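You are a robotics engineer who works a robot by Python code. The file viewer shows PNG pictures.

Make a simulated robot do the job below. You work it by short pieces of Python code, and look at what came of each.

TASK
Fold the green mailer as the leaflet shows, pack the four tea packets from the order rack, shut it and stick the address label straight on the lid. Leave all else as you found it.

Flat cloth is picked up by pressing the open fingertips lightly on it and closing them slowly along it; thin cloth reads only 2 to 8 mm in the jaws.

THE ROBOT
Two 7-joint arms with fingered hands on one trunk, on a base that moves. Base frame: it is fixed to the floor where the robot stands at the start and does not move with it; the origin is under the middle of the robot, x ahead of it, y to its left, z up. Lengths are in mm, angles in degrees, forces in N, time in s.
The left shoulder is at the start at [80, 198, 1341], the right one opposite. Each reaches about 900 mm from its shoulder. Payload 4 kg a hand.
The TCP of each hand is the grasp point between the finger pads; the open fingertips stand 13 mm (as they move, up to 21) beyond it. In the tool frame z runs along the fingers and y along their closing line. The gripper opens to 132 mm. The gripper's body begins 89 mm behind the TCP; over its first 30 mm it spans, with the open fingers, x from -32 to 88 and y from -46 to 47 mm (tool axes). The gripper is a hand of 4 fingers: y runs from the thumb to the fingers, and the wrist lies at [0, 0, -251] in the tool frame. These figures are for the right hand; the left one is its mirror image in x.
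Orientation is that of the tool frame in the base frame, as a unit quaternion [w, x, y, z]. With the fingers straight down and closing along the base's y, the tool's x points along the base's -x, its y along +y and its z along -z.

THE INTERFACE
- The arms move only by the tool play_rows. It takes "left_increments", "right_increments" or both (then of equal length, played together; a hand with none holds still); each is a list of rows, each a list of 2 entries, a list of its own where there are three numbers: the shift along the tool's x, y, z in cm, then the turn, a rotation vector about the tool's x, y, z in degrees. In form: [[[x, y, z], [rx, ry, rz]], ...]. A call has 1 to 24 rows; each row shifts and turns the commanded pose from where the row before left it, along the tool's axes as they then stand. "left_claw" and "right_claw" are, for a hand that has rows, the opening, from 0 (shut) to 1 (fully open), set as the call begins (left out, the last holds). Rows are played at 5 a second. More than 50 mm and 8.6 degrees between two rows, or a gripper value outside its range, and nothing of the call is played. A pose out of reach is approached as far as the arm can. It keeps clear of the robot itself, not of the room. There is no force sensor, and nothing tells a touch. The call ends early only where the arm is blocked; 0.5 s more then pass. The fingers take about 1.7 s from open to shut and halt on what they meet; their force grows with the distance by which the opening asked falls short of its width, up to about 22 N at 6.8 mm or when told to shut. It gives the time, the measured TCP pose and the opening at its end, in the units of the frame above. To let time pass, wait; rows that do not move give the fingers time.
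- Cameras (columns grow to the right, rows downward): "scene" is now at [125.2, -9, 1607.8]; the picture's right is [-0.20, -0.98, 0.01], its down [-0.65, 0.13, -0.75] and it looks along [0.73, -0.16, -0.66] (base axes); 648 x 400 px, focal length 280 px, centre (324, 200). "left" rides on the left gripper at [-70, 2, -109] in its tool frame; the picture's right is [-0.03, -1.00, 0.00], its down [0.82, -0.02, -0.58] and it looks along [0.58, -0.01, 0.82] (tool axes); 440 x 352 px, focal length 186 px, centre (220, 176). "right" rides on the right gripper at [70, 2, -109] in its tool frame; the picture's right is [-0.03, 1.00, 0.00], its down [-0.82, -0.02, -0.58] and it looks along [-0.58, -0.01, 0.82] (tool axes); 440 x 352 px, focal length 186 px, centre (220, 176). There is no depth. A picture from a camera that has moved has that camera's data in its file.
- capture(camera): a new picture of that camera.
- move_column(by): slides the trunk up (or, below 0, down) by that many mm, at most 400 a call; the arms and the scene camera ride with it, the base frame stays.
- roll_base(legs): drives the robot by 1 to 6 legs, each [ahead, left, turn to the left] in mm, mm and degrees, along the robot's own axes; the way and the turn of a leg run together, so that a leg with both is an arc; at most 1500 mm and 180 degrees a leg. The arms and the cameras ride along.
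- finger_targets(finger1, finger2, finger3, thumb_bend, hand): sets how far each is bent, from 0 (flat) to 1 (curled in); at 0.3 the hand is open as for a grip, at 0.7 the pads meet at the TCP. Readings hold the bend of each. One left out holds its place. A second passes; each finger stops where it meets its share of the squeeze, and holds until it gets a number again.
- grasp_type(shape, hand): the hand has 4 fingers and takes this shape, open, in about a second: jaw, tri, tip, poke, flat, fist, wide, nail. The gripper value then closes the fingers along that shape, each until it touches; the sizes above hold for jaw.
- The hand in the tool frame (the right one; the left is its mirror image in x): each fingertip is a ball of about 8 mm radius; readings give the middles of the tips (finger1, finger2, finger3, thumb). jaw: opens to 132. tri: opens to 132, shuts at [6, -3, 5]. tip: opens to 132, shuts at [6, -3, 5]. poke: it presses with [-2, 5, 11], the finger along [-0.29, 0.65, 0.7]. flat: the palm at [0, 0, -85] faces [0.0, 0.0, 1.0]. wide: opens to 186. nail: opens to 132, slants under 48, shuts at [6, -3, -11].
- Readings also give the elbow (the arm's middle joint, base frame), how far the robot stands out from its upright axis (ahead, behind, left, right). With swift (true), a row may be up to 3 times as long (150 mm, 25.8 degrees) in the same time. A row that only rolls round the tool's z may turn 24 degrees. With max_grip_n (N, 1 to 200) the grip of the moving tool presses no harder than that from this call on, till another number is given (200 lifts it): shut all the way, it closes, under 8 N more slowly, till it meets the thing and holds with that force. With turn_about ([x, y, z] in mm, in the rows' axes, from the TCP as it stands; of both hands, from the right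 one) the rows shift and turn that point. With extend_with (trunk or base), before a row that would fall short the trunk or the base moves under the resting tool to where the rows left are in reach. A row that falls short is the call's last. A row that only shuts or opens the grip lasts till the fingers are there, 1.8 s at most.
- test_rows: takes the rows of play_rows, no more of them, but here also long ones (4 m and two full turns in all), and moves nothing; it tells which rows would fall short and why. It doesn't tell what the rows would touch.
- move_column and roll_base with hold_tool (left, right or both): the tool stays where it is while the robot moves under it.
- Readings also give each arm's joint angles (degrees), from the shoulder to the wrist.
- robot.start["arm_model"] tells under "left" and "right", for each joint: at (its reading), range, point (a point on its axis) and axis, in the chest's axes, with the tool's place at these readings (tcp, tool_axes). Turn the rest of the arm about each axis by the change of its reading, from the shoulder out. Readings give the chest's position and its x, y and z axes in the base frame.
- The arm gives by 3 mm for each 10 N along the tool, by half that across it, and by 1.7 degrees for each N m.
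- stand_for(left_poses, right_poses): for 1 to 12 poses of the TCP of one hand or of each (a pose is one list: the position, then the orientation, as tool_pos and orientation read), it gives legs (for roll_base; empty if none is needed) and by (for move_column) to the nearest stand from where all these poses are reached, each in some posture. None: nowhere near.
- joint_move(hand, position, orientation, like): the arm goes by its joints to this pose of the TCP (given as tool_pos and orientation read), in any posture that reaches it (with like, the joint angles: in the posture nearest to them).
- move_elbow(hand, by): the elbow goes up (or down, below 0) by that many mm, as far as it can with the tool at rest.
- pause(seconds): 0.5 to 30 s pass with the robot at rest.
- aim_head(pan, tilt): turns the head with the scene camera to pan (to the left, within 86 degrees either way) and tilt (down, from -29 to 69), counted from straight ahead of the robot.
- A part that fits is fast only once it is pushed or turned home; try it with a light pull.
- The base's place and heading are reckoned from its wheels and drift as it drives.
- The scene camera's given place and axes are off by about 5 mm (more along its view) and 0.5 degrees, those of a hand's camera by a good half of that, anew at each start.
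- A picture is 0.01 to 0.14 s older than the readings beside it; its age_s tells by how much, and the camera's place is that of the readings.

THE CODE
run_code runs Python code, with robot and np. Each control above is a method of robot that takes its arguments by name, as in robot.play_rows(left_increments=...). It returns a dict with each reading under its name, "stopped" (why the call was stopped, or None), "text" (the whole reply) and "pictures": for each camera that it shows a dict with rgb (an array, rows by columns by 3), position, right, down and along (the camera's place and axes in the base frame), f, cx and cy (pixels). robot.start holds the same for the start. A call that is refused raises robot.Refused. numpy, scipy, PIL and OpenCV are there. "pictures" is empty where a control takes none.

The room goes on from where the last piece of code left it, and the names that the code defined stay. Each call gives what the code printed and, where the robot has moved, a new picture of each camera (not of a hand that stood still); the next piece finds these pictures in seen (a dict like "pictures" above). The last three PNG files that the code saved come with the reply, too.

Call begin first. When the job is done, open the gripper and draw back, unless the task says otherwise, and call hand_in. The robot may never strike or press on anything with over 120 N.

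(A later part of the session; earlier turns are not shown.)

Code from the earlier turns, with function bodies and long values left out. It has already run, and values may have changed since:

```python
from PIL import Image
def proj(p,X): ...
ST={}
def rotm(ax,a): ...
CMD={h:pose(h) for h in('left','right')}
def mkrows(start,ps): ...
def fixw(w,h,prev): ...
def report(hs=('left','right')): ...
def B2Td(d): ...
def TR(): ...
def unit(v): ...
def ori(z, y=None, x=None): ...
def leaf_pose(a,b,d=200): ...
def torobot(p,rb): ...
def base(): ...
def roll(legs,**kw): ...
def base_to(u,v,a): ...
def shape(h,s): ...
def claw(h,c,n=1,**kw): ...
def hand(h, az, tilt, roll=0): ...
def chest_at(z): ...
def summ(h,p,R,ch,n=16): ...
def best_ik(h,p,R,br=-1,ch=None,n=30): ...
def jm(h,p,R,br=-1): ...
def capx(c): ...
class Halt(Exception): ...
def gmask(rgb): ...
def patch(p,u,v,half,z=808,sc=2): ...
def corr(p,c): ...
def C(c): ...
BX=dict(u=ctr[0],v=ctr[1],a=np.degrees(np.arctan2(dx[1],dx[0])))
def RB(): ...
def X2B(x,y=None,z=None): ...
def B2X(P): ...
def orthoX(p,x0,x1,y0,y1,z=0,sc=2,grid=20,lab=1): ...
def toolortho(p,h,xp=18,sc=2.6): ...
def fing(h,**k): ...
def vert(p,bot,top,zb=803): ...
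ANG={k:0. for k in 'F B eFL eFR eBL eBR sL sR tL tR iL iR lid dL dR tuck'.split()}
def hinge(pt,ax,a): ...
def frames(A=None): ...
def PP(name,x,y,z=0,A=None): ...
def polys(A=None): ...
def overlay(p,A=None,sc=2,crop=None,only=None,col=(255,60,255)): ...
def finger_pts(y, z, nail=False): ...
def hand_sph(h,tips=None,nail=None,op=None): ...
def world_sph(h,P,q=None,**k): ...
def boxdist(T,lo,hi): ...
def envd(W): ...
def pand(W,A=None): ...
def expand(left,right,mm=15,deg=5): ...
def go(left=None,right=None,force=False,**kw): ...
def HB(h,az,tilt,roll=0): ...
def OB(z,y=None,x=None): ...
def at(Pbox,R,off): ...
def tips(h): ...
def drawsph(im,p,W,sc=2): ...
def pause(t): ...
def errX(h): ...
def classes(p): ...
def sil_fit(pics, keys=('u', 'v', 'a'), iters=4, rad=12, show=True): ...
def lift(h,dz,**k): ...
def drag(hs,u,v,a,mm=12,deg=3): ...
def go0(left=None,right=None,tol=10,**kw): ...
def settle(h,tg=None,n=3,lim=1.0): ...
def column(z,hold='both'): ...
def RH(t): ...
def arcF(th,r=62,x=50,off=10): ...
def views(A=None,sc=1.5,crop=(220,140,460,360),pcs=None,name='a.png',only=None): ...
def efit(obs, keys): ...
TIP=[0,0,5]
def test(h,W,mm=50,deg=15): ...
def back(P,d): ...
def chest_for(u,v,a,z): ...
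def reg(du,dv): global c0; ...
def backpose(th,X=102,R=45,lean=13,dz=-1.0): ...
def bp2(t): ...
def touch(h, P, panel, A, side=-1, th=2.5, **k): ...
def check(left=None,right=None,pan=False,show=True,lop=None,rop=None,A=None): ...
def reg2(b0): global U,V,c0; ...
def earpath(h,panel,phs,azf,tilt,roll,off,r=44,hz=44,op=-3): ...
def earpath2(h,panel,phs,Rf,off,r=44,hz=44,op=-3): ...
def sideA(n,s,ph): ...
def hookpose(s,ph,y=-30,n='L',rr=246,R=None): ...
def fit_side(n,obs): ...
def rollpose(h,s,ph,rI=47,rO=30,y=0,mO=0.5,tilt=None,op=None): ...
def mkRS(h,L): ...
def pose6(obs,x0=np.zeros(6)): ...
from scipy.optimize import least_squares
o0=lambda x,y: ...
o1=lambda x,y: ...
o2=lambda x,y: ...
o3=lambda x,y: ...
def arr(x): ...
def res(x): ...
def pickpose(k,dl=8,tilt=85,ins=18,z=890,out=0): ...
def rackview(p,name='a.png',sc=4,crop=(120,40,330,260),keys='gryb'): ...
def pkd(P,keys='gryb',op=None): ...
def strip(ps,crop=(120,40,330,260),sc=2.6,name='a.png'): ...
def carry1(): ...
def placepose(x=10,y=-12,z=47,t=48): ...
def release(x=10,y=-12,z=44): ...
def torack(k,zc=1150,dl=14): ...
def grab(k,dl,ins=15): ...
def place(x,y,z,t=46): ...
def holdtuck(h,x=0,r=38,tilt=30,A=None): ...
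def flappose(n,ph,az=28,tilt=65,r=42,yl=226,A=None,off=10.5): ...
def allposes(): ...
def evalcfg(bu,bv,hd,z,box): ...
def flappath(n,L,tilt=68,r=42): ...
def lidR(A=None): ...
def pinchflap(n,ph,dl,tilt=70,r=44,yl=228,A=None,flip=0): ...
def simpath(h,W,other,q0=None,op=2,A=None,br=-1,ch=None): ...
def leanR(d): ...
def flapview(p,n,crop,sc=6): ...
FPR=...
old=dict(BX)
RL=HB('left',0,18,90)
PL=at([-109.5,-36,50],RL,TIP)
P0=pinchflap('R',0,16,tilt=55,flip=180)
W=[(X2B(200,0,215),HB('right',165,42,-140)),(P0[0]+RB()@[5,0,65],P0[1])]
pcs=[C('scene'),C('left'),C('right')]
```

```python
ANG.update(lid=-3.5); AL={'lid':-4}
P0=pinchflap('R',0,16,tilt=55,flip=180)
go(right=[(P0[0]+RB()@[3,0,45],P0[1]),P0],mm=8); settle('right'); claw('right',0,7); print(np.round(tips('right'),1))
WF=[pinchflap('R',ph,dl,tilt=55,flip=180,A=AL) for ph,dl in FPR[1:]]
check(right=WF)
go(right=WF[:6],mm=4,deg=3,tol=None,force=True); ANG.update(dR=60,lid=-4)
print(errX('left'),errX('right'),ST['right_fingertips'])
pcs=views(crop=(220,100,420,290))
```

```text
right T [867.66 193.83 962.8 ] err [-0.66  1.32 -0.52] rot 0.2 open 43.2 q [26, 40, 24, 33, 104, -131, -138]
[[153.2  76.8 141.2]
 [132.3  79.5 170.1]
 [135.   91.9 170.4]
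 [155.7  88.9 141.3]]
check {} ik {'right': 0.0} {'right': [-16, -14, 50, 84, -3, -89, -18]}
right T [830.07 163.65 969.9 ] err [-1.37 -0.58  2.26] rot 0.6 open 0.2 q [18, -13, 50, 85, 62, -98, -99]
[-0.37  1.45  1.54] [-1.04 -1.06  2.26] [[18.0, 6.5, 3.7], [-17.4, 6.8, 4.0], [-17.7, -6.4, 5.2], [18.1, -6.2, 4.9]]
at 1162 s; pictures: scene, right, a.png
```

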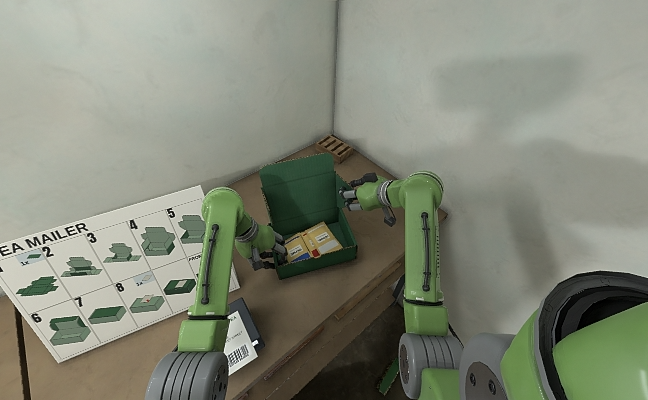

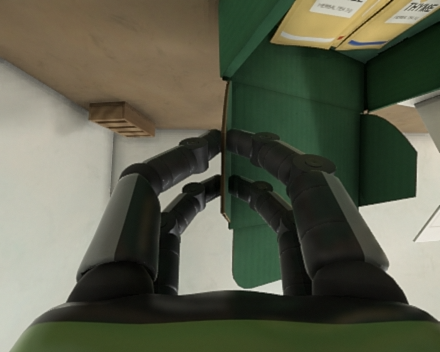

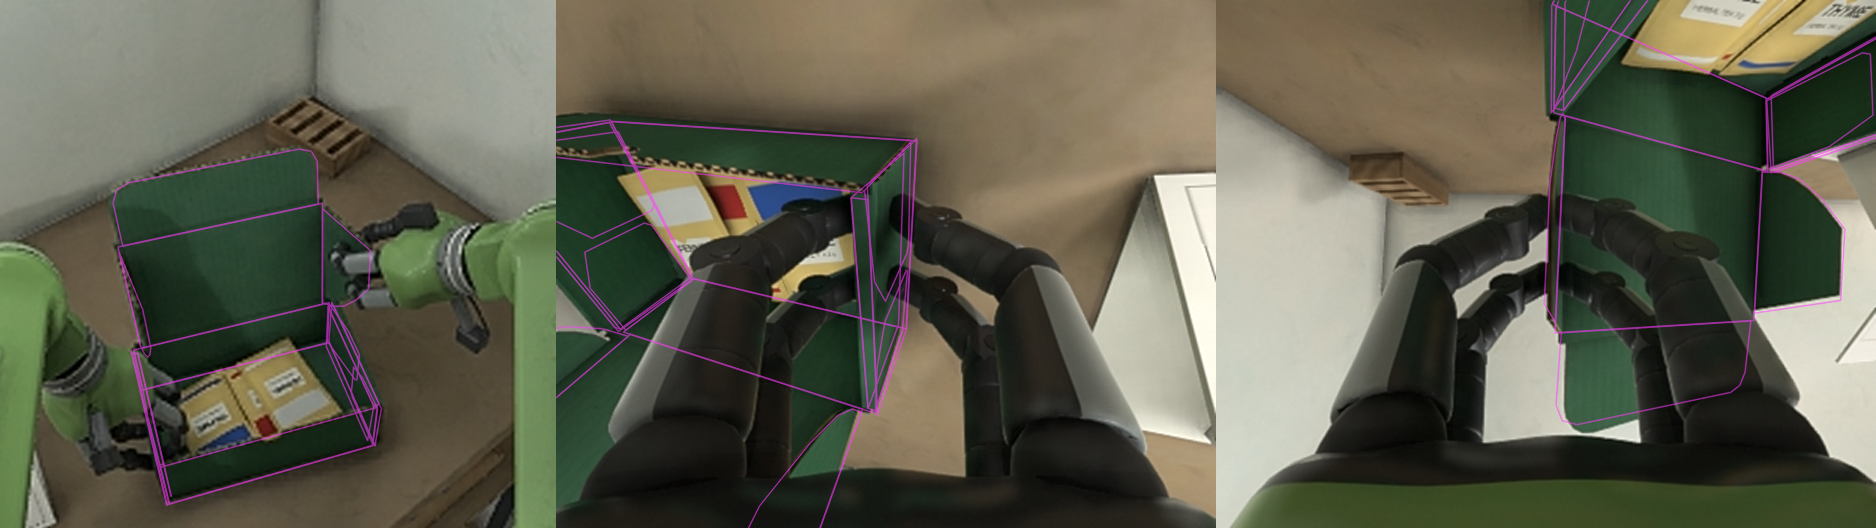

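```python
go(right=WF[6:],mm=4,deg=3,tol=None,force=True); ANG.update(dR=141); pcs=views(crop=(220,100,420,290),name='c.png')
go(right=[WF[-2],WF[-3],WF[-4],pinchflap('R',105,-16,tilt=55,flip=180,A=AL)],mm=4,deg=3,tol=None,force=True); claw('right',0.36,5); claw('left',0.25,4)
go(right=back(CMD['right'],45),mm=8,tol=None,force=True); ANG.update(dR=95)
pcs=[C('scene'),C('left'),C('right')]; sil_fit(pcs,('u','v','a','lid'),rad=5,iters=3)
flapview(pcs[2],'R',(160,45,260,215))
```

```text
right T [776.31 193.57 969.9 ] err [-3.33 -1.27  3.41] rot 0.9 open 0.3 q [-16, -16, 50, 86, -4, -89, -18]
right T [794.8  170.58 970.7 ] err [-2.62 -1.53  2.56] rot 0.8 open 0.3 q [4, -23, 52, 93, 33, -85, -63]
right T [785.02 138.79 996.  ] err [-1.83 -0.21 -0.73] rot 0.5 open 46.7 q [5, -29, 57, 100, 37, -92, -61]
fit {'u': 697.9, 'v': 171.2, 'a': -23.4, 'lid': -1.1} n 498 med 0.95
88 [[365.0, 852.0], [300.0, 715.0], [232.0, 338.0], [241.0, 173.0]]
93 [[365.0, 852.0], [341.0, 707.0], [272.0, 330.0], [241.0, 172.0]]
98 [[365.0, 852.0], [381.0, 700.0], [312.0, 323.0], [241.0, 172.0]]
at 1177 s; pictures: scene, right, left, c.png, b.png
```

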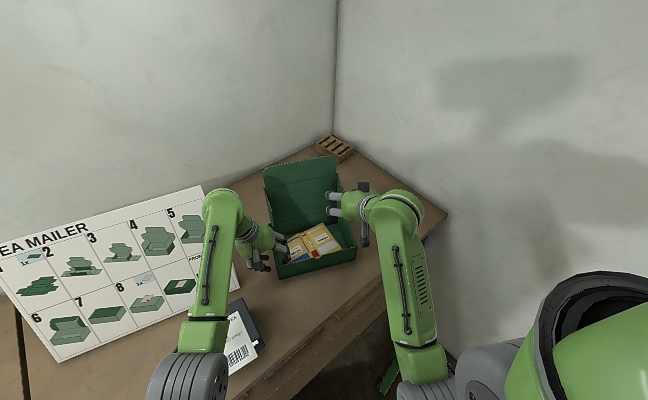

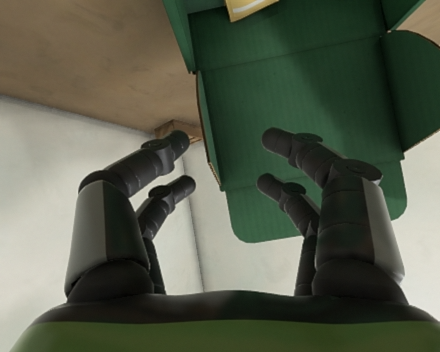

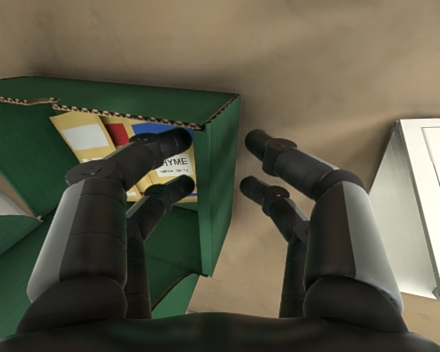

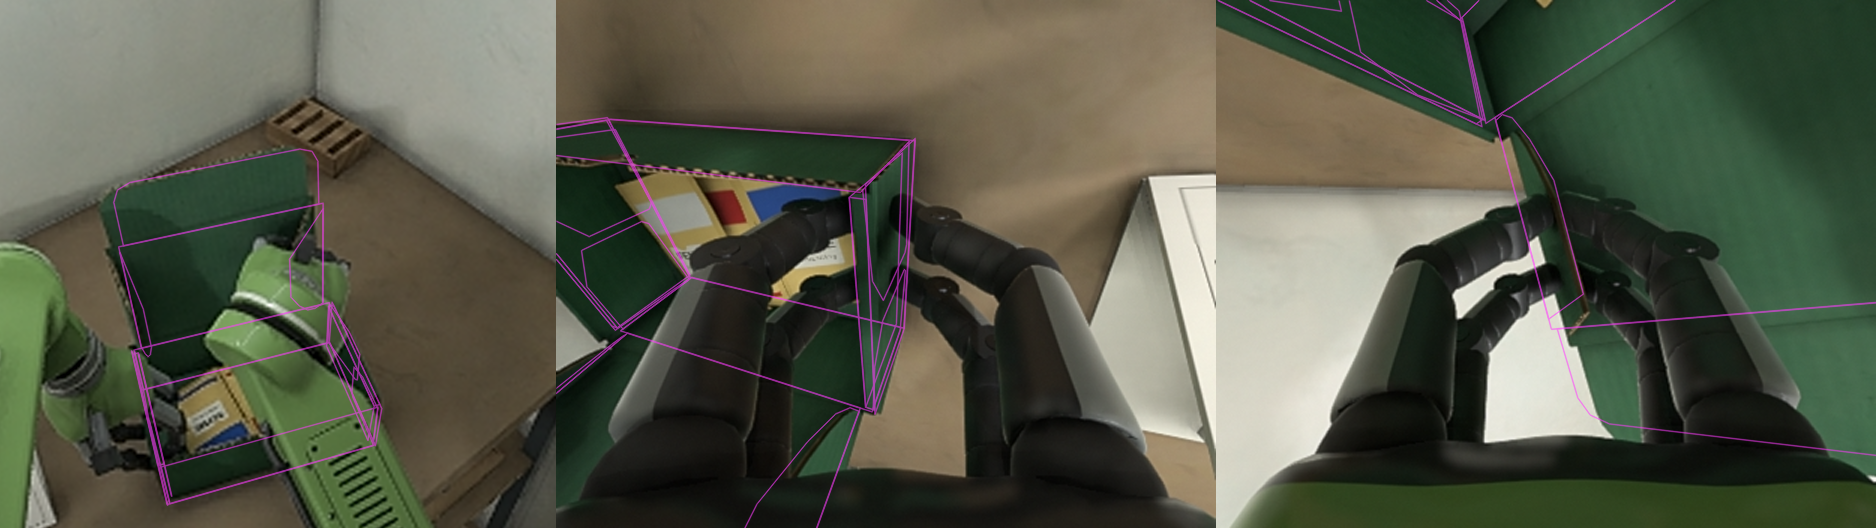

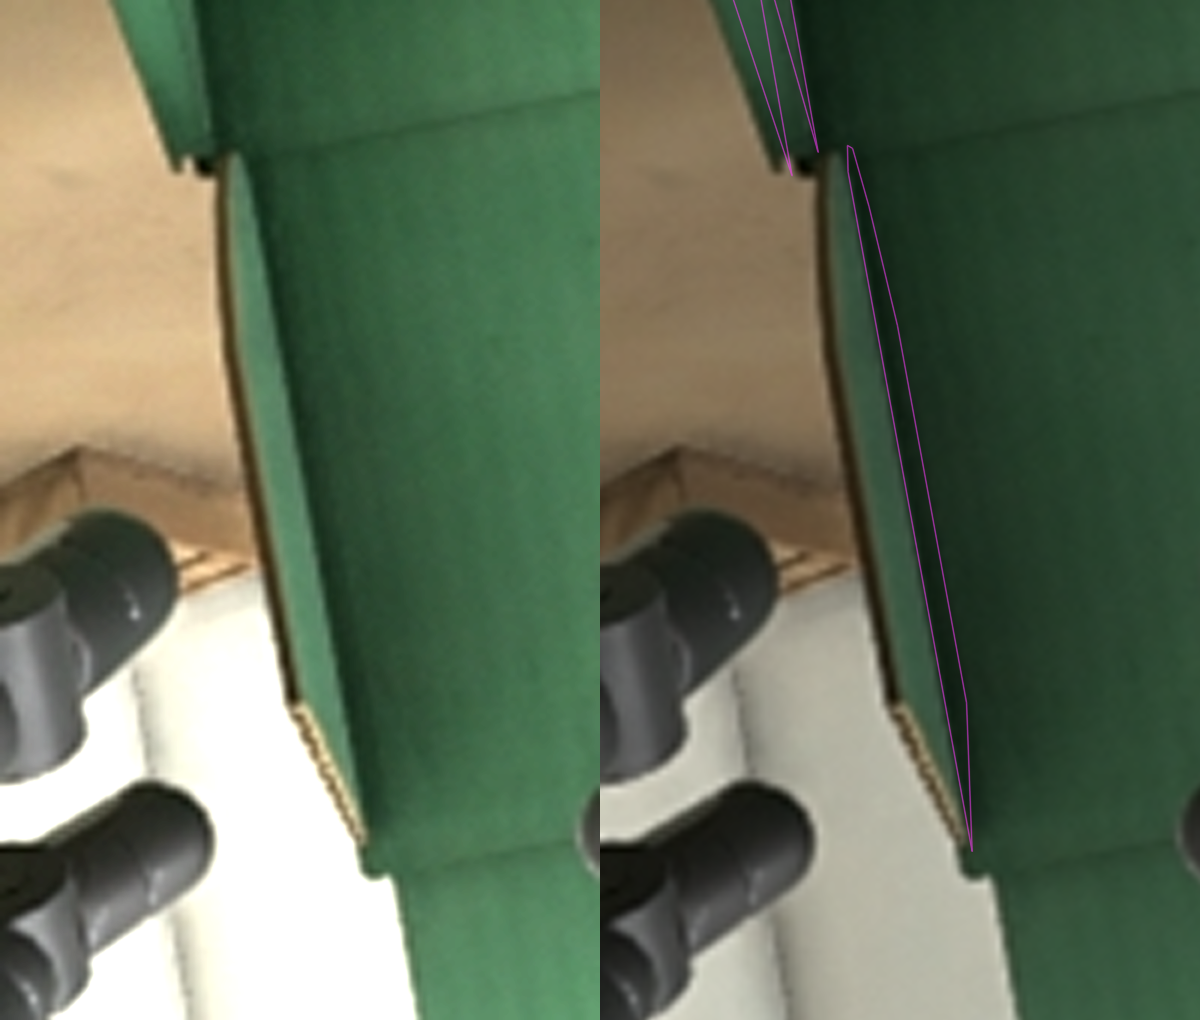

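```python
ANG.update(dR=88,lid=-1.5); AL={'lid':-2}
go(left=at([-109.5,-36,50],HB('left',0,18,90),TIP),mm=4,tol=None,force=True); claw('left',0,6); lift('left',-4,mm=2)
FP2=[(88,-14,0),(105,-16,-1),(118,-19,-2),(128,-21,-3),(137,-23,-4),(144,-25,-4)]
WF=[pinchflap('R',ph,dl,tilt=55,flip=180,A=AL) for ph,dl,dz in FP2]; WF=[(P[0]+[0,0,f[2]],P[1]) for P,f in zip(WF,FP2)]
check(right=[back(WF[0],30)]+WF,rop=2)
go(right=[back(WF[0],35),WF[0]],mm=6,force=True); settle('right'); claw('right',0,7)
go(right=WF[1:],mm=4,deg=3,tol=None,force=True); ANG.update(dR=144); pcs=views(crop=(220,100,420,290),name='c.png')
go(right=WF[-2:0:-1],mm=4,deg=3,tol=None,force=True); claw('right',0.36,5); claw('left',0.25,4)
go(right=back(CMD['right'],45),mm=8,tol=None,force=True); ANG.update(dR=95)
pcs=[C('scene'),C('left'),C('right')]; sil_fit(pcs,('u','v','a','lid'),rad=5,iters=3)
flapview(pcs[2],'R',(160,45,260,215))
```

```text
left T [581.94 183.28 858.  ] err [ 0.22  1.   -1.76] rot 0.5 open 31.9 q [-15, 4, 43, 66, 67, -134, -18]
left T [581.82 182.94 856.1 ] err [0.1  0.66 0.34] rot 0.5 open 4.7 q [-15, 4, 42, 65, 66, -133, -19]
check {} ik {'right': 0.2} {'right': [-18, -15, 49, 83, -9, -88, -11]}
right T [805.84 158.27 968.1 ] err [-2.54 -0.86  1.24] rot 0.3 open 47.0 q [15, -21, 52, 90, 56, -91, -83]
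right T [776.41 190.35 960.  ] err [-1.34 -0.62 -1.49] rot 1.2 open 0.0 q [-18, -17, 50, 85, -8, -89, -12]
right T [796.41 164.48 964.4 ] err [ 0.54 -1.02 -1.38] rot 0.5 open 0.0 q [4, -25, 53, 93, 32, -82, -65]
right T [784.48 130.88 991.9 ] err [ 0.18 -0.82 -1.24] rot 0.4 open 47.2 q [6, -32, 57, 101, 35, -87, -62]
fit {'u': 699.6, 'v': 174.6, 'a': -22.0, 'lid': -2.2} n 524 med 0.89
88 [[397.0, 854.0], [337.0, 754.0], [269.0, 406.0], [272.0, 208.0]]
93 [[397.0, 854.0], [373.0, 746.0], [306.0, 398.0], [272.0, 208.0]]
98 [[397.0, 854.0], [410.0, 739.0], [343.0, 391.0], [272.0, 207.0]]
at 1200 s; pictures: scene, right, left, c.png, b.png
```

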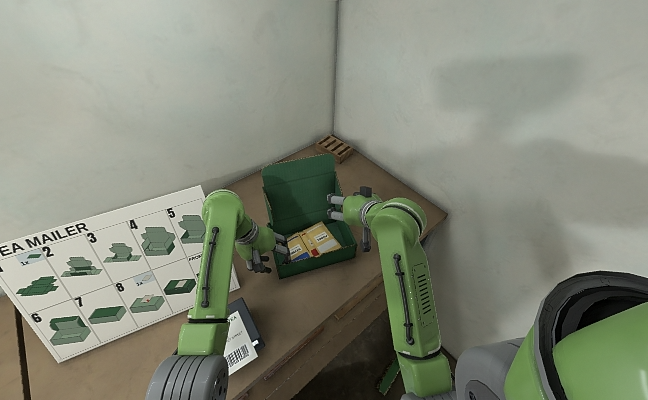

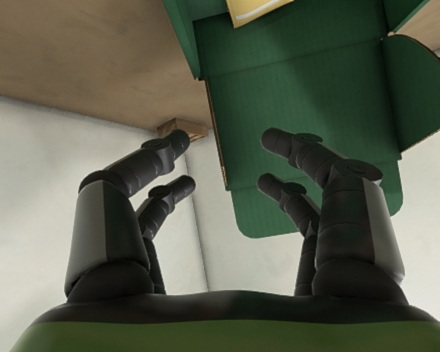

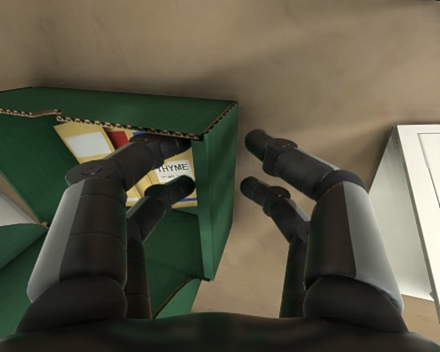

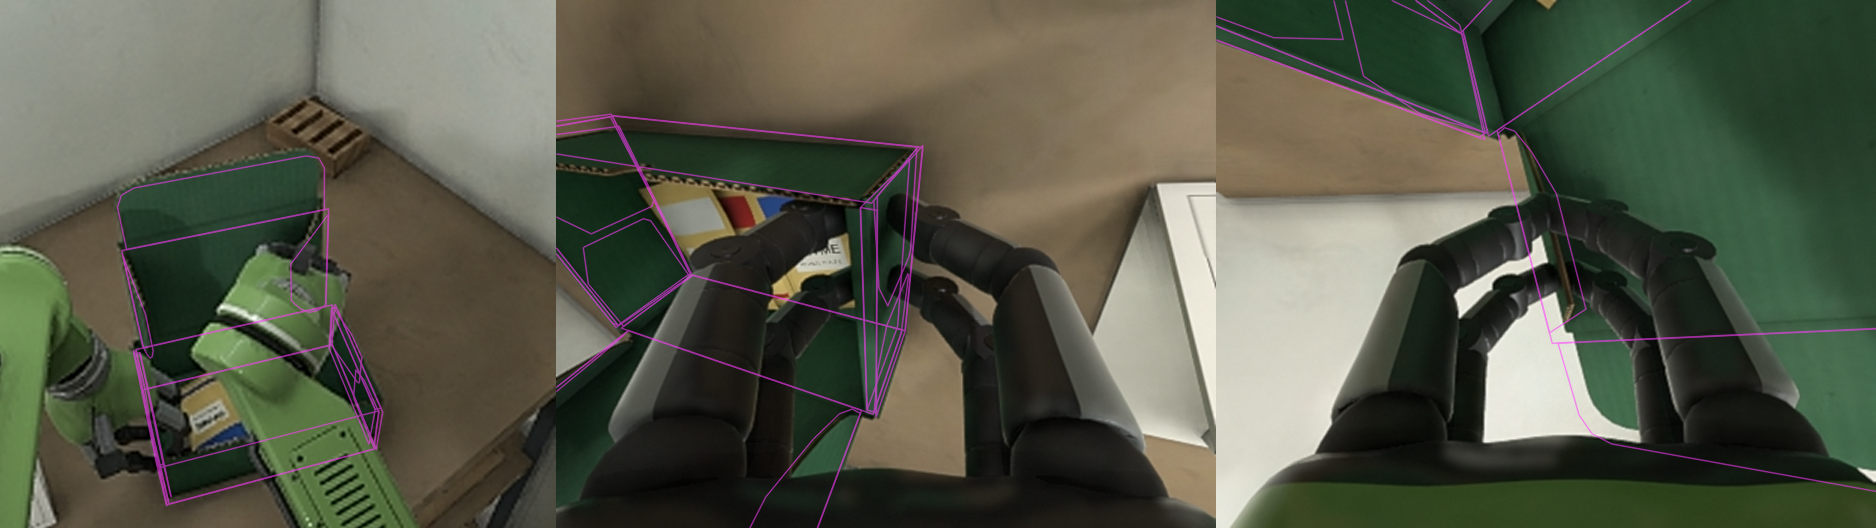

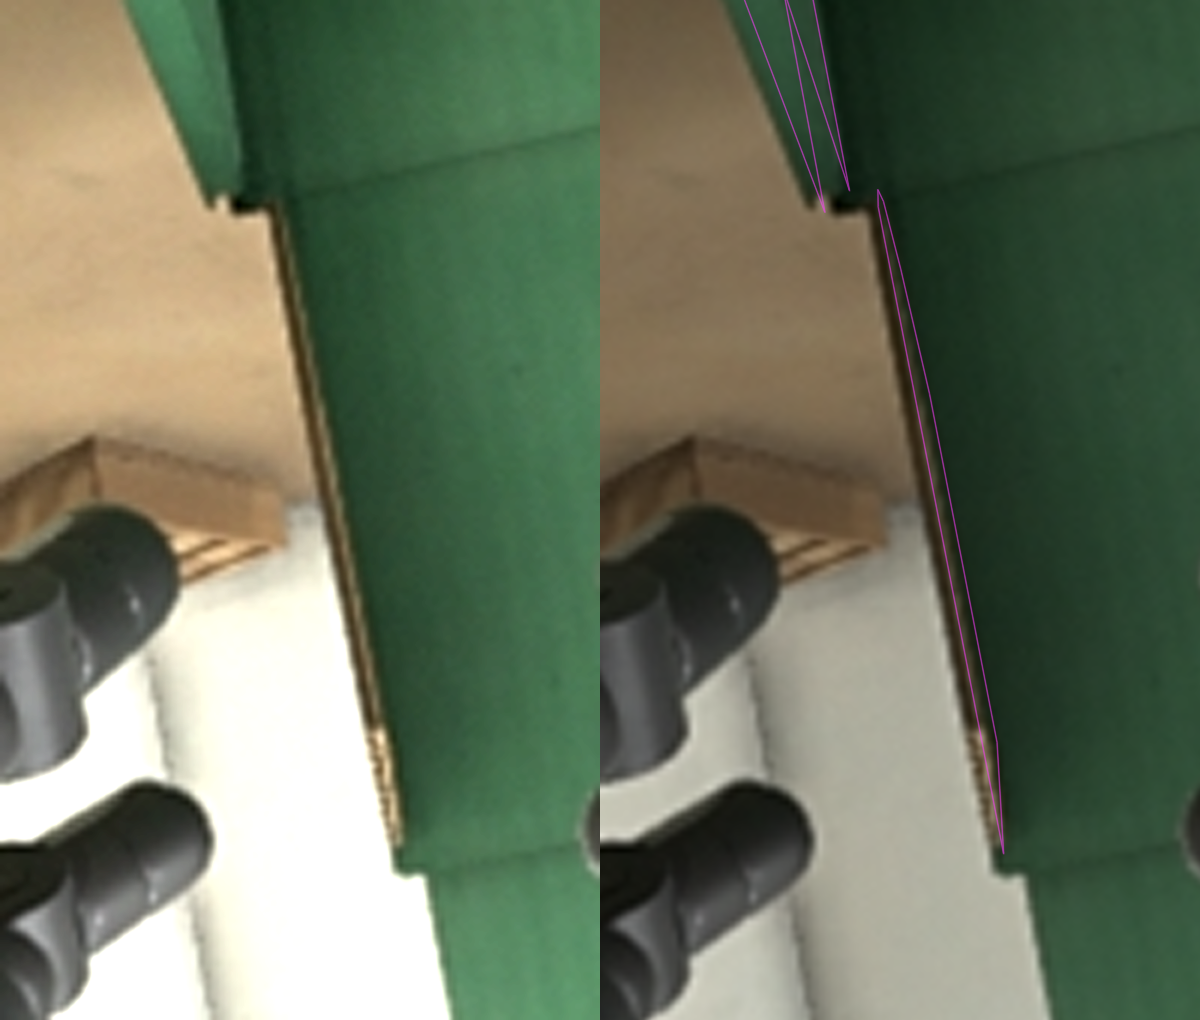

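```python
ANG.update(dR=94,lid=-2,tuck=0)
def pinchtuck(th,dl,lean=28,r=42,x=0,A=None):
    A={**(A or {}),'tuck':th}; T=frames(A)['tuck']; T0_=np.array([[1,0,0],[0,0,-1],[0,1,0]],float)
    R=RB()@T[:3,:3]@T0_.T@rotm([1,0,0],np.radians(dl))@RB().T@HB('left',0,lean,0)
    return at((T@[x,283+r,-1.25,1])[:3],R,TIP)
def straddle(lam,th,a=28,r=40,x=0,tilt=None,op=None):
    A={'lid':lam,'tuck':th}; Pr=PP('lid',x,283-a,-10.5,A); Pf=PP('tuck',x,283+r,-10.5,A)
    if tilt is None: d=Pr-Pf; op=np.linalg.norm(d)-15; tilt=np.degrees(np.arctan2(d[2],d[1]))
    e=np.array([0,np.cos(np.radians(tilt)),np.sin(np.radians(tilt))]); R=HB('left',90,tilt,90)
    return at(Pr-e*(op/2+7.5),R,TIP),op,tilt
TP=[(0,16),(8,16),(16,16),(25,16),(35,14),(47,10),(60,4),(75,-4),(90,-12),(102,-18),(112,-22)]
SP=[(0,68,dict(tilt=8,op=100)),(15,68,dict(tilt=6,op=100)),(30,68,dict(tilt=3,op=100)),(47,68,dict(tilt=0,op=100)),(48,68,{}),(52,80,{}),(56,95,{}),(60,107,{}),(66,107,{})]
old=dict(BX)
for box in ((690,135,-25),(680,120,-22)):
    BX.update(u=box[0],v=box[1],a=box[2]); PW=(X2B(92,0,26),HB('right',180,58,0))
    print(box,'wide',best_ik('right',*PW)); 
    simpath('left',[pinchtuck(th,dl) for th,dl in TP],PW)
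    simpath('left',[straddle(l,t,**k)[0] for l,t,k in SP],PW,op=80)
BX.update(old)
for l,t,k in SP:
    P,op,tl=straddle(l,t,**k); print(l,t,round(op),round(tl),np.round(B2X(P[0])),{k_:v for k_,v in pand(world_sph('left',P,op=op),{'lid':l,'tuck':t}).items() if v[0]<20},np.round(PP('tuck',0,349,-2.5,{'lid':l,'tuck':t})))
for th,dl in TP[::2]: print(th,{k_:v for k_,v in pand(world_sph('left',pinchtuck(th,dl),op=2),{'tuck':th}).items() if v[0]<20})
```

```text
(690, 135, -25) wide [  26.05   19.34   23.69   43.42  108.97 -141.14   37.37]
  err 0 {} [-21, 28, 55, 39, 66, -125, 70] [-30, -7, 50, 88, 29, -87, 42] [-35, -15, 27, 96, -10, -26, 25]
  err 0 {} [-35, 28, 53, 34, 48, -139, 86] [-35, 23, 65, 22, 64, -149, 97] [-51, -11, 53, 75, 9, -112, 80]
(680, 120, -22) wide [  25.81   14.86   37.26   30.59  107.01 -141.07   32.39]
  err 0 {} [-21, 23, 57, 47, 68, -129, 77] [-32, -8, 47, 94, 25, -90, 47] [-38, -15, 23, 102, -23, -30, 38]
  err 0 {} [-36, 23, 60, 34, 49, -141, 91] [-36, 18, 71, 21, 65, -150, 102] [-54, -13, 57, 73, 8, -114, 86]
0 68 100 8 [  0.  31. 179.] {'lid': (-1.6, 3), 'tuck': (-1.6, 3)} [  0.  20. 240.]
15 68 100 6 [  0.   2. 181.] {'lid': (2.0, 0), 'tuck': (6.8, 2)} [  0. -22. 220.]
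30 68 100 3 [ -0. -27. 177.] {'lid': (2.0, 0), 'tuck': (13.6, 2)} [  0. -57. 190.]
47 68 100 0 [  0. -55. 163.] {'lid': (2.1, 0), 'tuck': (19.6, 1)} [  0. -86. 146.]
48 68 53 -4 [ -0. -33. 164.] {'lid': (2.2, 9), 'tuck': (2.3, 18)} [  0. -88. 144.]
52 80 51 7 [  0. -38. 152.] {'lid': (2.1, 0), 'tuck': (2.2, 18)} [  0. -85. 120.]
56 95 47 20 [ -0. -41. 140.] {'lid': (2.1, 0), 'tuck': (2.2, 18)} [  0. -75.  98.]
60 107 43 31 [  0. -42. 129.] {'lid': (2.1, 0), 'tuck': (2.2, 18)} [  0. -64.  82.]
66 107 43 37 [ -0. -48. 116.] {'F': (15.9, 18), 'lid': (2.1, 9), 'tuck': (2.2, 27)} [  0. -64.  68.]
0 {'tuck': (-3.9, 18)}
16 {'tuck': (-3.9, 18)}
35 {'tuck': (-3.5, 18)}
60 {'tuck': (-1.9, 18)}
90 {'tuck': (-3.2, 27)}
112 {'tuck': (-5.0, 27)}
at 1200 s; pictures: none, as the robot has not moved
```

```python
W=[(X2B(170,-60,200),HB('right',130,50,-150)),(X2B(215,-40,170),HB('right',170,45,-80)),(X2B(215,-40,150),HB('right',175,50,-10))]
check(right=W,pan=True); go(right=W,deg=8)
go(left=at([-109.5,-34,50],HB('left',0,18,90),TIP),mm=4,tol=None,force=True); claw('left',0,6)
drag(['left'],686,126,-23,mm=8); claw('left',0.27,4)
go(left=[CMD['left'][0]+RB()@[-3,0,45],CMD['left'][0]+RB()@[-25,-10,90]],mm=12,force=True)
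shape('right','wide'); print(ST['right_fingertips'],ST['right_bend'])
pcs=[C('scene'),C('left'),C('right')]; sil_fit(pcs,('u','v','a','lid'),rad=6,iters=4); views(pcs=pcs,crop=(220,110,420,300))
```

```text
check {'r.wall': 14} ik {'right': 0.1} {'right': [35, 27, 60, 2, 108, -151, 30]}
right T [884.98  57.16 953.6 ] err [ 1.15  0.36 -1.4 ] rot 0.5 open 46.7 q [36, 26, 61, 4, 113, -156, 35]
left T [582.87 187.44 858.  ] err [-1.01  2.69 -1.76] rot 0.2 open 33.2 q [-15, 3, 46, 63, 67, -134, -17]
left T [570.04 139.43 856.7 ] err [-0.46  1.33 -3.06] rot 0.6 open 6.7 q [-18, -8, 52, 69, 67, -135, -14]
left T [542.8  139.83 947.6 ] err [-0.77  1.17 -2.16] rot 0.2 open 36.4 q [-15, -16, 76, 62, 82, -152, -1]
[[17.8, 100.8, -12.2], [-18.4, 100.1, -12.3], [-17.8, -100.8, -10.9], [17.6, -98.3, -9.4]] [0.03, 0.03, 0.03, 0.29]
fit {'u': 687.7, 'v': 129.4, 'a': -22.2, 'lid': -3.0} n 616 med 0.72
at 1215 s; pictures: scene, right, left, a.png
```

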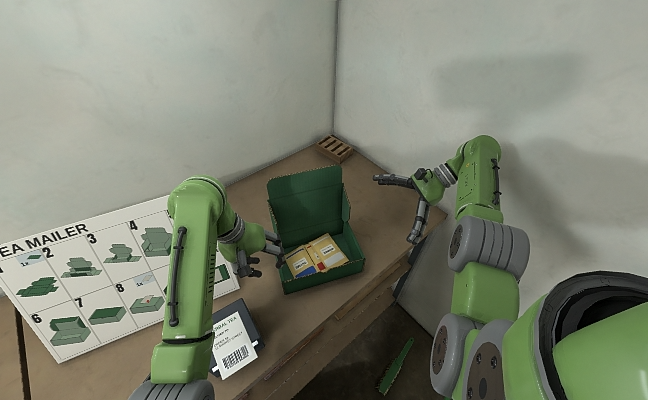

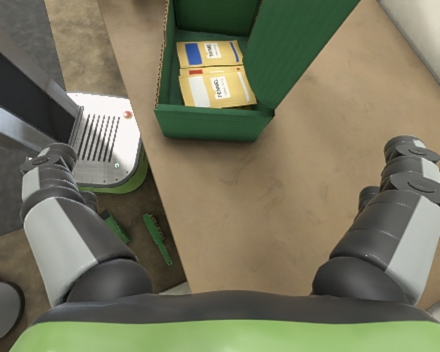

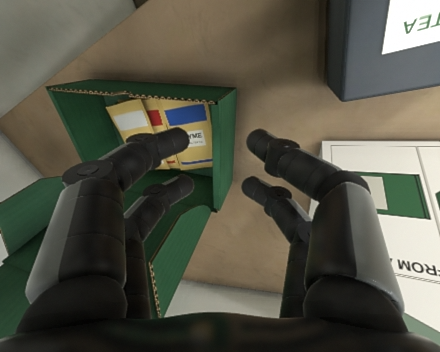

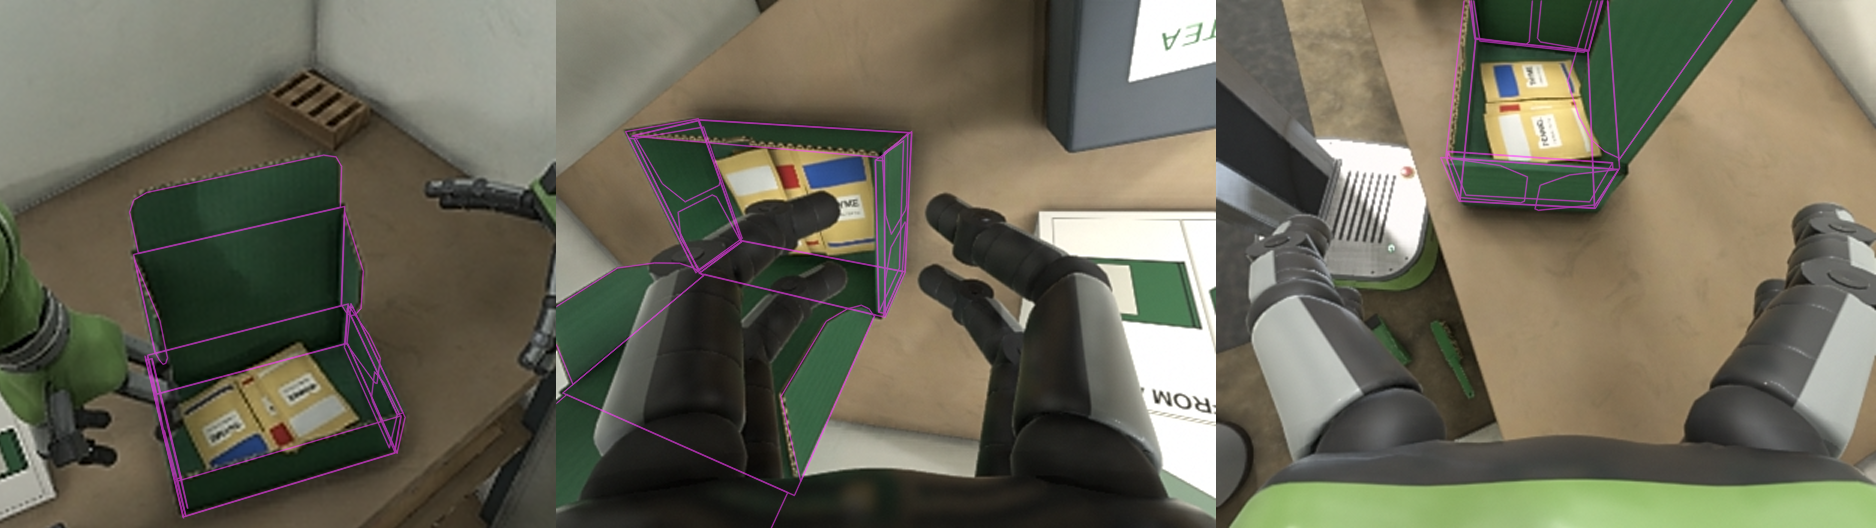

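```python
claw('right',0.8,5); print(ST['right_opening'],ST['right_fingertips'],ST['right_bend'])
claw('right',1.0,5); print(ST['right_opening'],ST['right_fingertips'],ST['right_bend'])
fing('right',finger2=0.22,finger3=0.22); pause(1); print(ST['right_opening'],ST['right_fingertips'],ST['right_bend'])
fing('right',finger2=0.05,finger3=0.05); pause(1); print(ST['right_opening'],ST['right_fingertips'],ST['right_bend'])
```

```text
147.1 [[18.9, 81.7, 1.3], [-18.3, 82.0, -0.1], [-18.2, -83.1, -0.4], [18.2, -81.5, 0.4]] [0.23, 0.23, 0.22, 0.17]
185.6 [[17.5, 101.0, -12.1], [-18.1, 102.0, -12.7], [-18.3, -101.9, -12.8], [18.0, -100.5, -14.4]] [0.03, 0.02, 0.02, 0.0]
[0.03, 0.21, 0.21, 0.0] [[17.5, 101.0, -12.1], [-18.7, 83.6, 2.7], [-17.7, -82.8, 1.0], [18.0, -100.5, -14.4]]
187.4 [[17.5, 101.0, -12.1], [-18.5, 82.1, 1.0], [-18.2, -81.8, 0.8], [18.0, -100.5, -14.4]] [0.03, 0.22, 0.22, 0.0]
[0.03, 0.03, 0.04, 0.0] [[17.5, 101.0, -12.1], [-17.8, 100.1, -9.6], [-18.0, -98.4, -9.0], [18.0, -100.5, -14.4]]
187.4 [[17.5, 101.0, -12.1], [-18.6, 101.1, -9.9], [-18.0, -98.4, -9.0], [18.0, -100.5, -14.4]] [0.03, 0.02, 0.04, 0.0]
at 1223 s; pictures: scene
```

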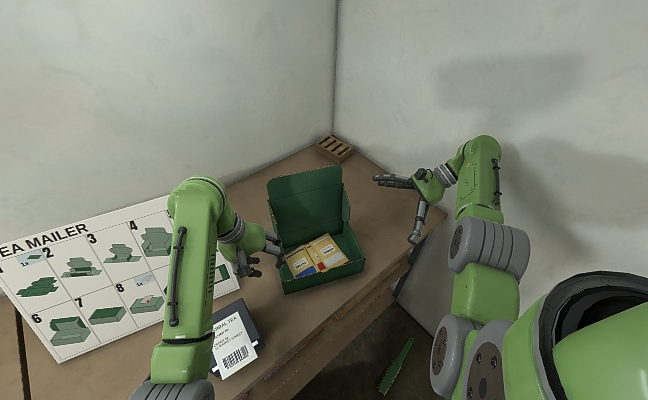

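```python
print([(np.round(a).tolist(),r) for a,r in finger_pts(82,1,False)]); print([(np.round(a).tolist(),r) for a,r in finger_pts(101,-12,False)])
LT=[-18,0,1]
RW=HB('right',180,58,0)
tipsW=[[17.5,101,-12],[-18,82.5,1],[-18,-82.5,1],[18,-100.5,-14]]
for x in (96,100,104):
    PW=at([x,0,9],RW,LT); W=world_sph('right',PW,tips=tipsW,nail=False); X=B2X(W[:,:3])
    d=boxdist(X,[-115,-74.5,-2.5],[115,74.5,75])-W[:,3]; i=np.argsort(d)[:8]; print(x,[(int(j),round(float(d[j]),1)) for j in i],round(envd(W)['table'],1))
PW=at([100,0,9],RW,LT)
W=[(PW[0]+RB()@[60,0,70],RW),(PW[0]+RB()@[45,0,12],RW)]
check(right=W+[PW],pan=True); test('right',W+[PW])
go(right=W,force=True); settle('right')
pcs=[C('scene'),C('left'),C('right')]; sil_fit(pcs,('u','v','a','lid'),rad=5,iters=3); views(pcs=pcs,crop=(220,110,420,300)); Image.fromarray(overlay(pcs[2],sc=3,crop=(40,0,400,260))).save('b.png')
```

```text
[([82, 1], 8), ([79.0, -10.0], 8), ([76.0, -20.0], 9), ([70.0, -30.0], 9.5), ([63.0, -39.0], 9.5), ([57.0, -48.0], 11), ([47.0, -62.0], 11), ([38.0, -76.0], 11), ([28.0, -90.0], 12)]
[([101, -12], 8), ([95.0, -21.0], 8), ([89.0, -30.0], 9), ([80.0, -38.0], 9.5), ([72.0, -46.0], 9.5), ([64.0, -54.0], 11), ([52.0, -66.0], 11), ([40.0, -78.0], 11), ([28.0, -90.0], 12)]
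96 [(4, -7.1), (20, -7.1), (11, -7.1), (31, -4.3), (3, -3.5), (19, -3.1), (10, -3.1), (30, -2.7)] 3.0
100 [(20, -5.5), (11, -5.5), (3, -3.5), (4, -3.1), (10, -3.1), (19, -3.1), (30, -2.5), (31, -0.3)] 3.0
104 [(19, -3.1), (10, -3.1), (3, -2.5), (20, -1.8), (11, -1.8), (30, -0.6), (18, -0.0), (9, 0.0)] 3.0
check {'r.table': 8, 'r.wall': 19, 'r.F': 4, 'r.B': -2, 'r.lid': 8, 'r.eFR': 4, 'r.eBR': -2, 'r.sR': -2, 'r.tR': 3, 'r.iR': 6, 'r.dR': 10} ik {'right': 0.2} {'right': [25, 19, 40, 20, 102, -135, 25]}
every row is in reach
right T [812.51  78.03 841.4 ] err [-1.36  0.13 -0.39] rot 0.4 open 187.5 q [30, 23, 41, 15, 107, -144, 28]
fit {'u': 687.8, 'v': 129.3, 'a': -22.3, 'lid': -2.9} n 584 med 0.67
at 1227 s; pictures: scene, right, a.png, b.png
```

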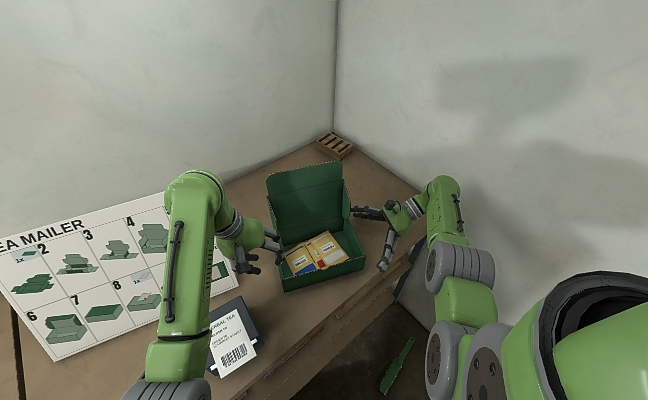

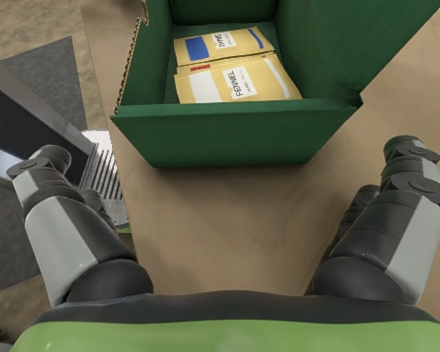

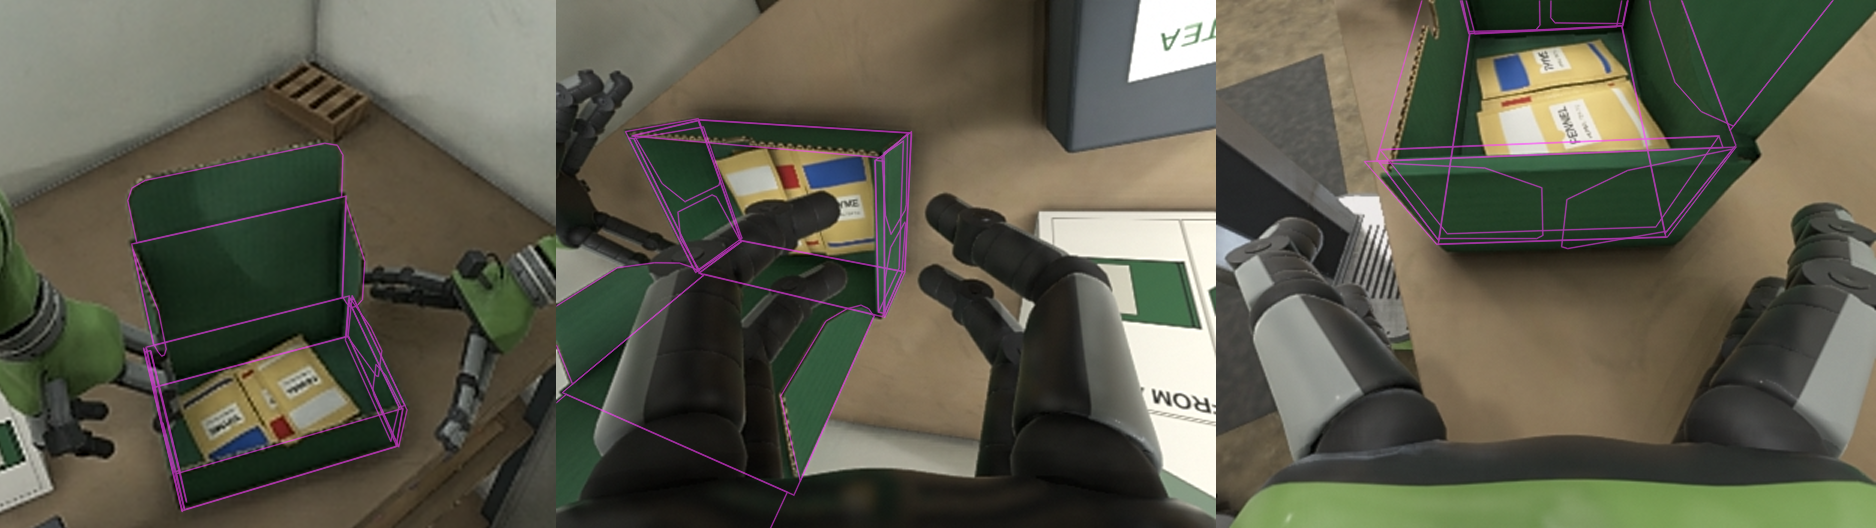

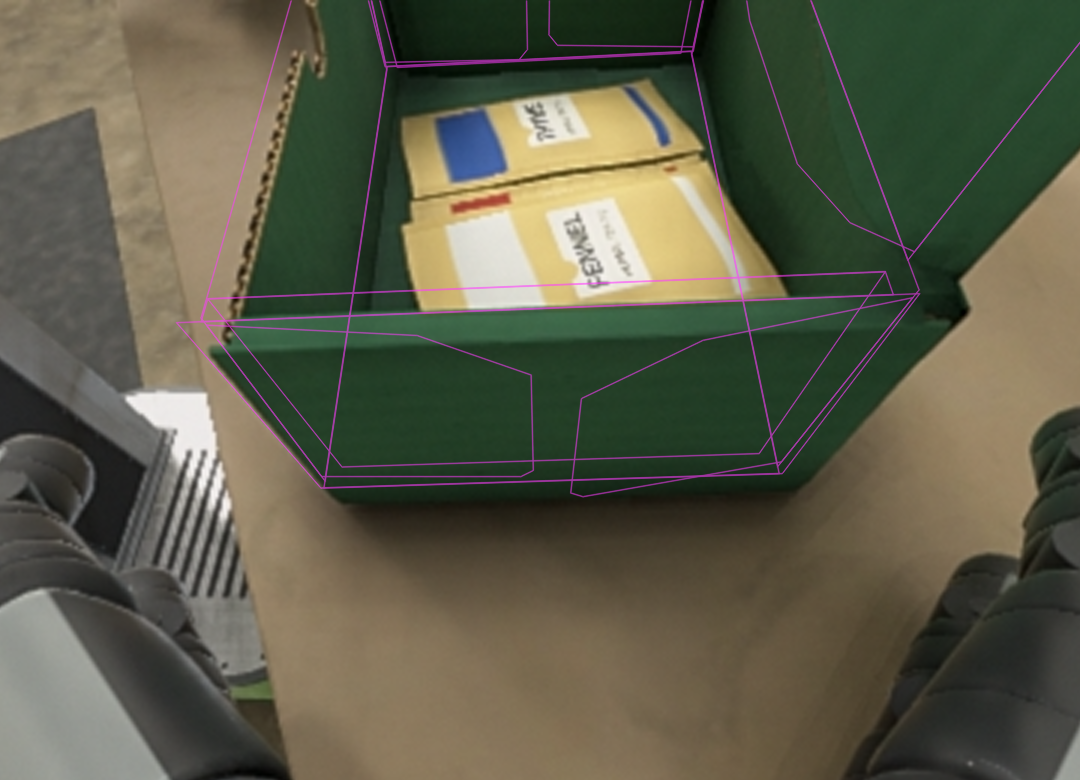

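```python
BXs=dict(BX); p=pcs[2]
obs=[((342,505),(115,-73,-2.5)),((793,490),(115,73,-2.5)),((211,350),(115,-73,74)),((950,323),(115,73,74))]
def res(x):
    BX.update(u=x[0],v=x[1],a=x[2]); return np.concatenate([proj(p,X2B(np.array(k,float)+[0,0,x[3]]))-[40+a/3,b/3] for (a,b),k in obs])
r=least_squares(res,[BX['u'],BX['v'],BX['a'],0]); print(r.x,np.round(res(r.x),1)); BXR=dict(BX); print(BXs)
RW=HB('right',180,58,0); PW=at([105,0,10],RW,LT)
go(right=[(PW[0]+RB()@[20,0,5],RW),PW],mm=6,force=True); settle('right')
fing('right',finger2=0.3,finger3=0.3); pause(1); print(np.round(tips('right'),1),errX('right'))
pcs=views(crop=(220,110,420,300))
```

```text
[691.71 134.26 -22.29  -4.52] [ 1.1  1.   0.8  1.5 -0.3 -0.7 -0.8 -0.9]
{'u': 687.8440662343669, 'v': 129.26382752853522, 'a': -22.258058812372973}
right T [780.59  98.38 831.2 ] err [-0.23  0.65  0.41] rot 0.4 open 187.5 q [27, 18, 42, 19, 104, -138, 28]
[0.03, 0.19, 0.3, 0.0] [[17.5, 101.0, -12.1], [-18.7, 85.5, 0.4], [-18.3, -73.9, 4.8], [18.0, -100.5, -14.4]]
[[  97.6  101.5   47.6]
 [ 104.7   83.1   10. ]
 [ 102.7  -75.9    9. ]
 [  98.7 -100.    49.3]] [0.12 0.53 0.61]
at 1231 s; pictures: scene, right, a.png
```

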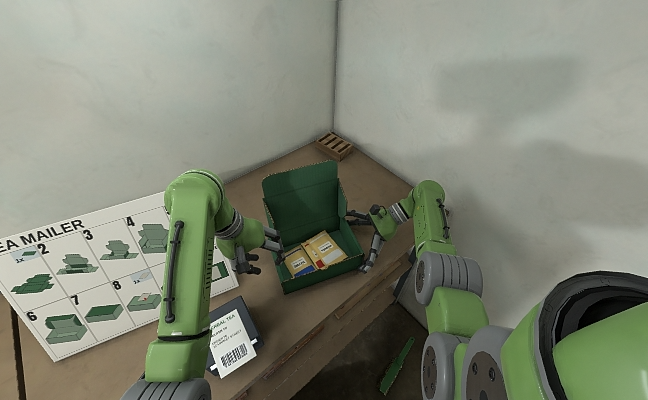

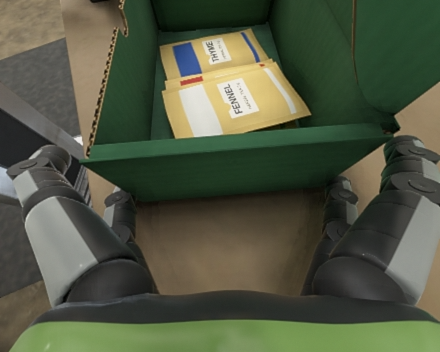

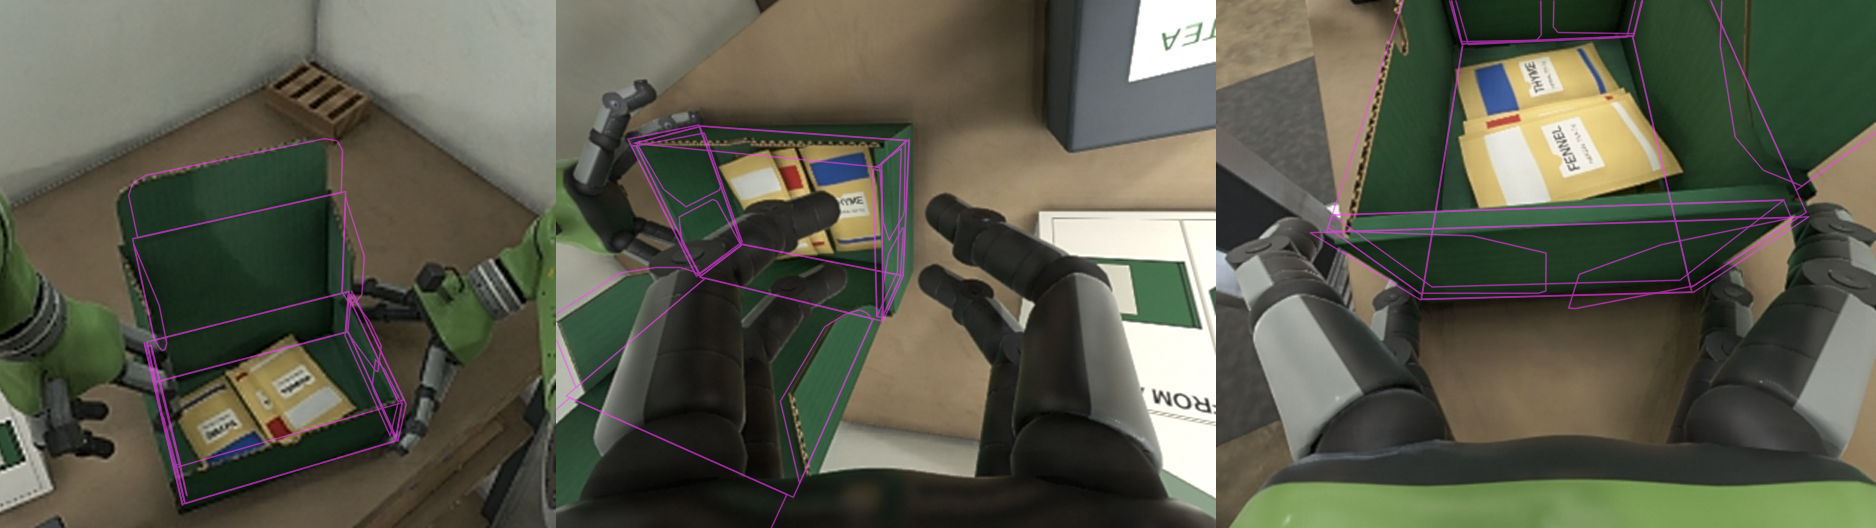

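```python
fing('right',finger2=0.03,finger3=0.03); pause(0.5)
go(right=[CMD['right'][0]+RB()@[45,0,10],CMD['right'][0]+RB()@[75,0,110]],mm=12,force=True)
shape('right','jaw'); claw('right',0.75,3); print(ST['right_fingertips'])
RP=HB('right',180,22,180); PT=[-18,0,7]
W=[(X2B(180,-10,150),HB('right',180,40,-90)),(X2B(165,0,130),HB('right',180,25,-175)),at([135,0,112],RP,PT)]
check(right=W,pan=True); test('right',W)
go(right=W,deg=8); settle('right')
BX.update(BXs); BX.update(a=-19.5)
pcs=[C('scene'),C('left'),C('right')]; sil_fit(pcs,('u','v','a','lid'),rad=8,iters=5); views(pcs=pcs,crop=(220,110,420,300)); Image.fromarray(overlay(pcs[2],sc=3,crop=(40,0,400,300))).save('b.png')
```

```text
[0.04, 0.03, 0.04, 0.0] [[17.5, 101.0, -12.1], [-18.2, 101.0, -10.2], [-17.9, -99.7, -9.5], [18.0, -100.5, -14.4]]
right T [850.64  69.39 942.4 ] err [0.43 0.12 1.61] rot 0.3 open 186.9 q [34, 28, 56, 2, 123, -162, 48]
[[18.0, 56.8, 4.6], [-17.6, 56.9, 4.5], [-17.7, -57.4, 4.3], [18.5, -57.9, 4.4]]
check {'r.wall': 22} ik {'right': 0.3} {'right': [20, 7, 63, 41, 97, -163, -119]}
every row is in reach
right T [833.95  75.63 917.3 ] err [-0.54 -0.1   0.55] rot 0.2 open 98.1 q [21, 4, 69, 37, 92, -158, -124]
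fit {'u': 683.5, 'v': 131.7, 'a': -18.3, 'lid': -3.2} n 660 med 0.90
at 1243 s; pictures: scene, right, a.png, b.png
```

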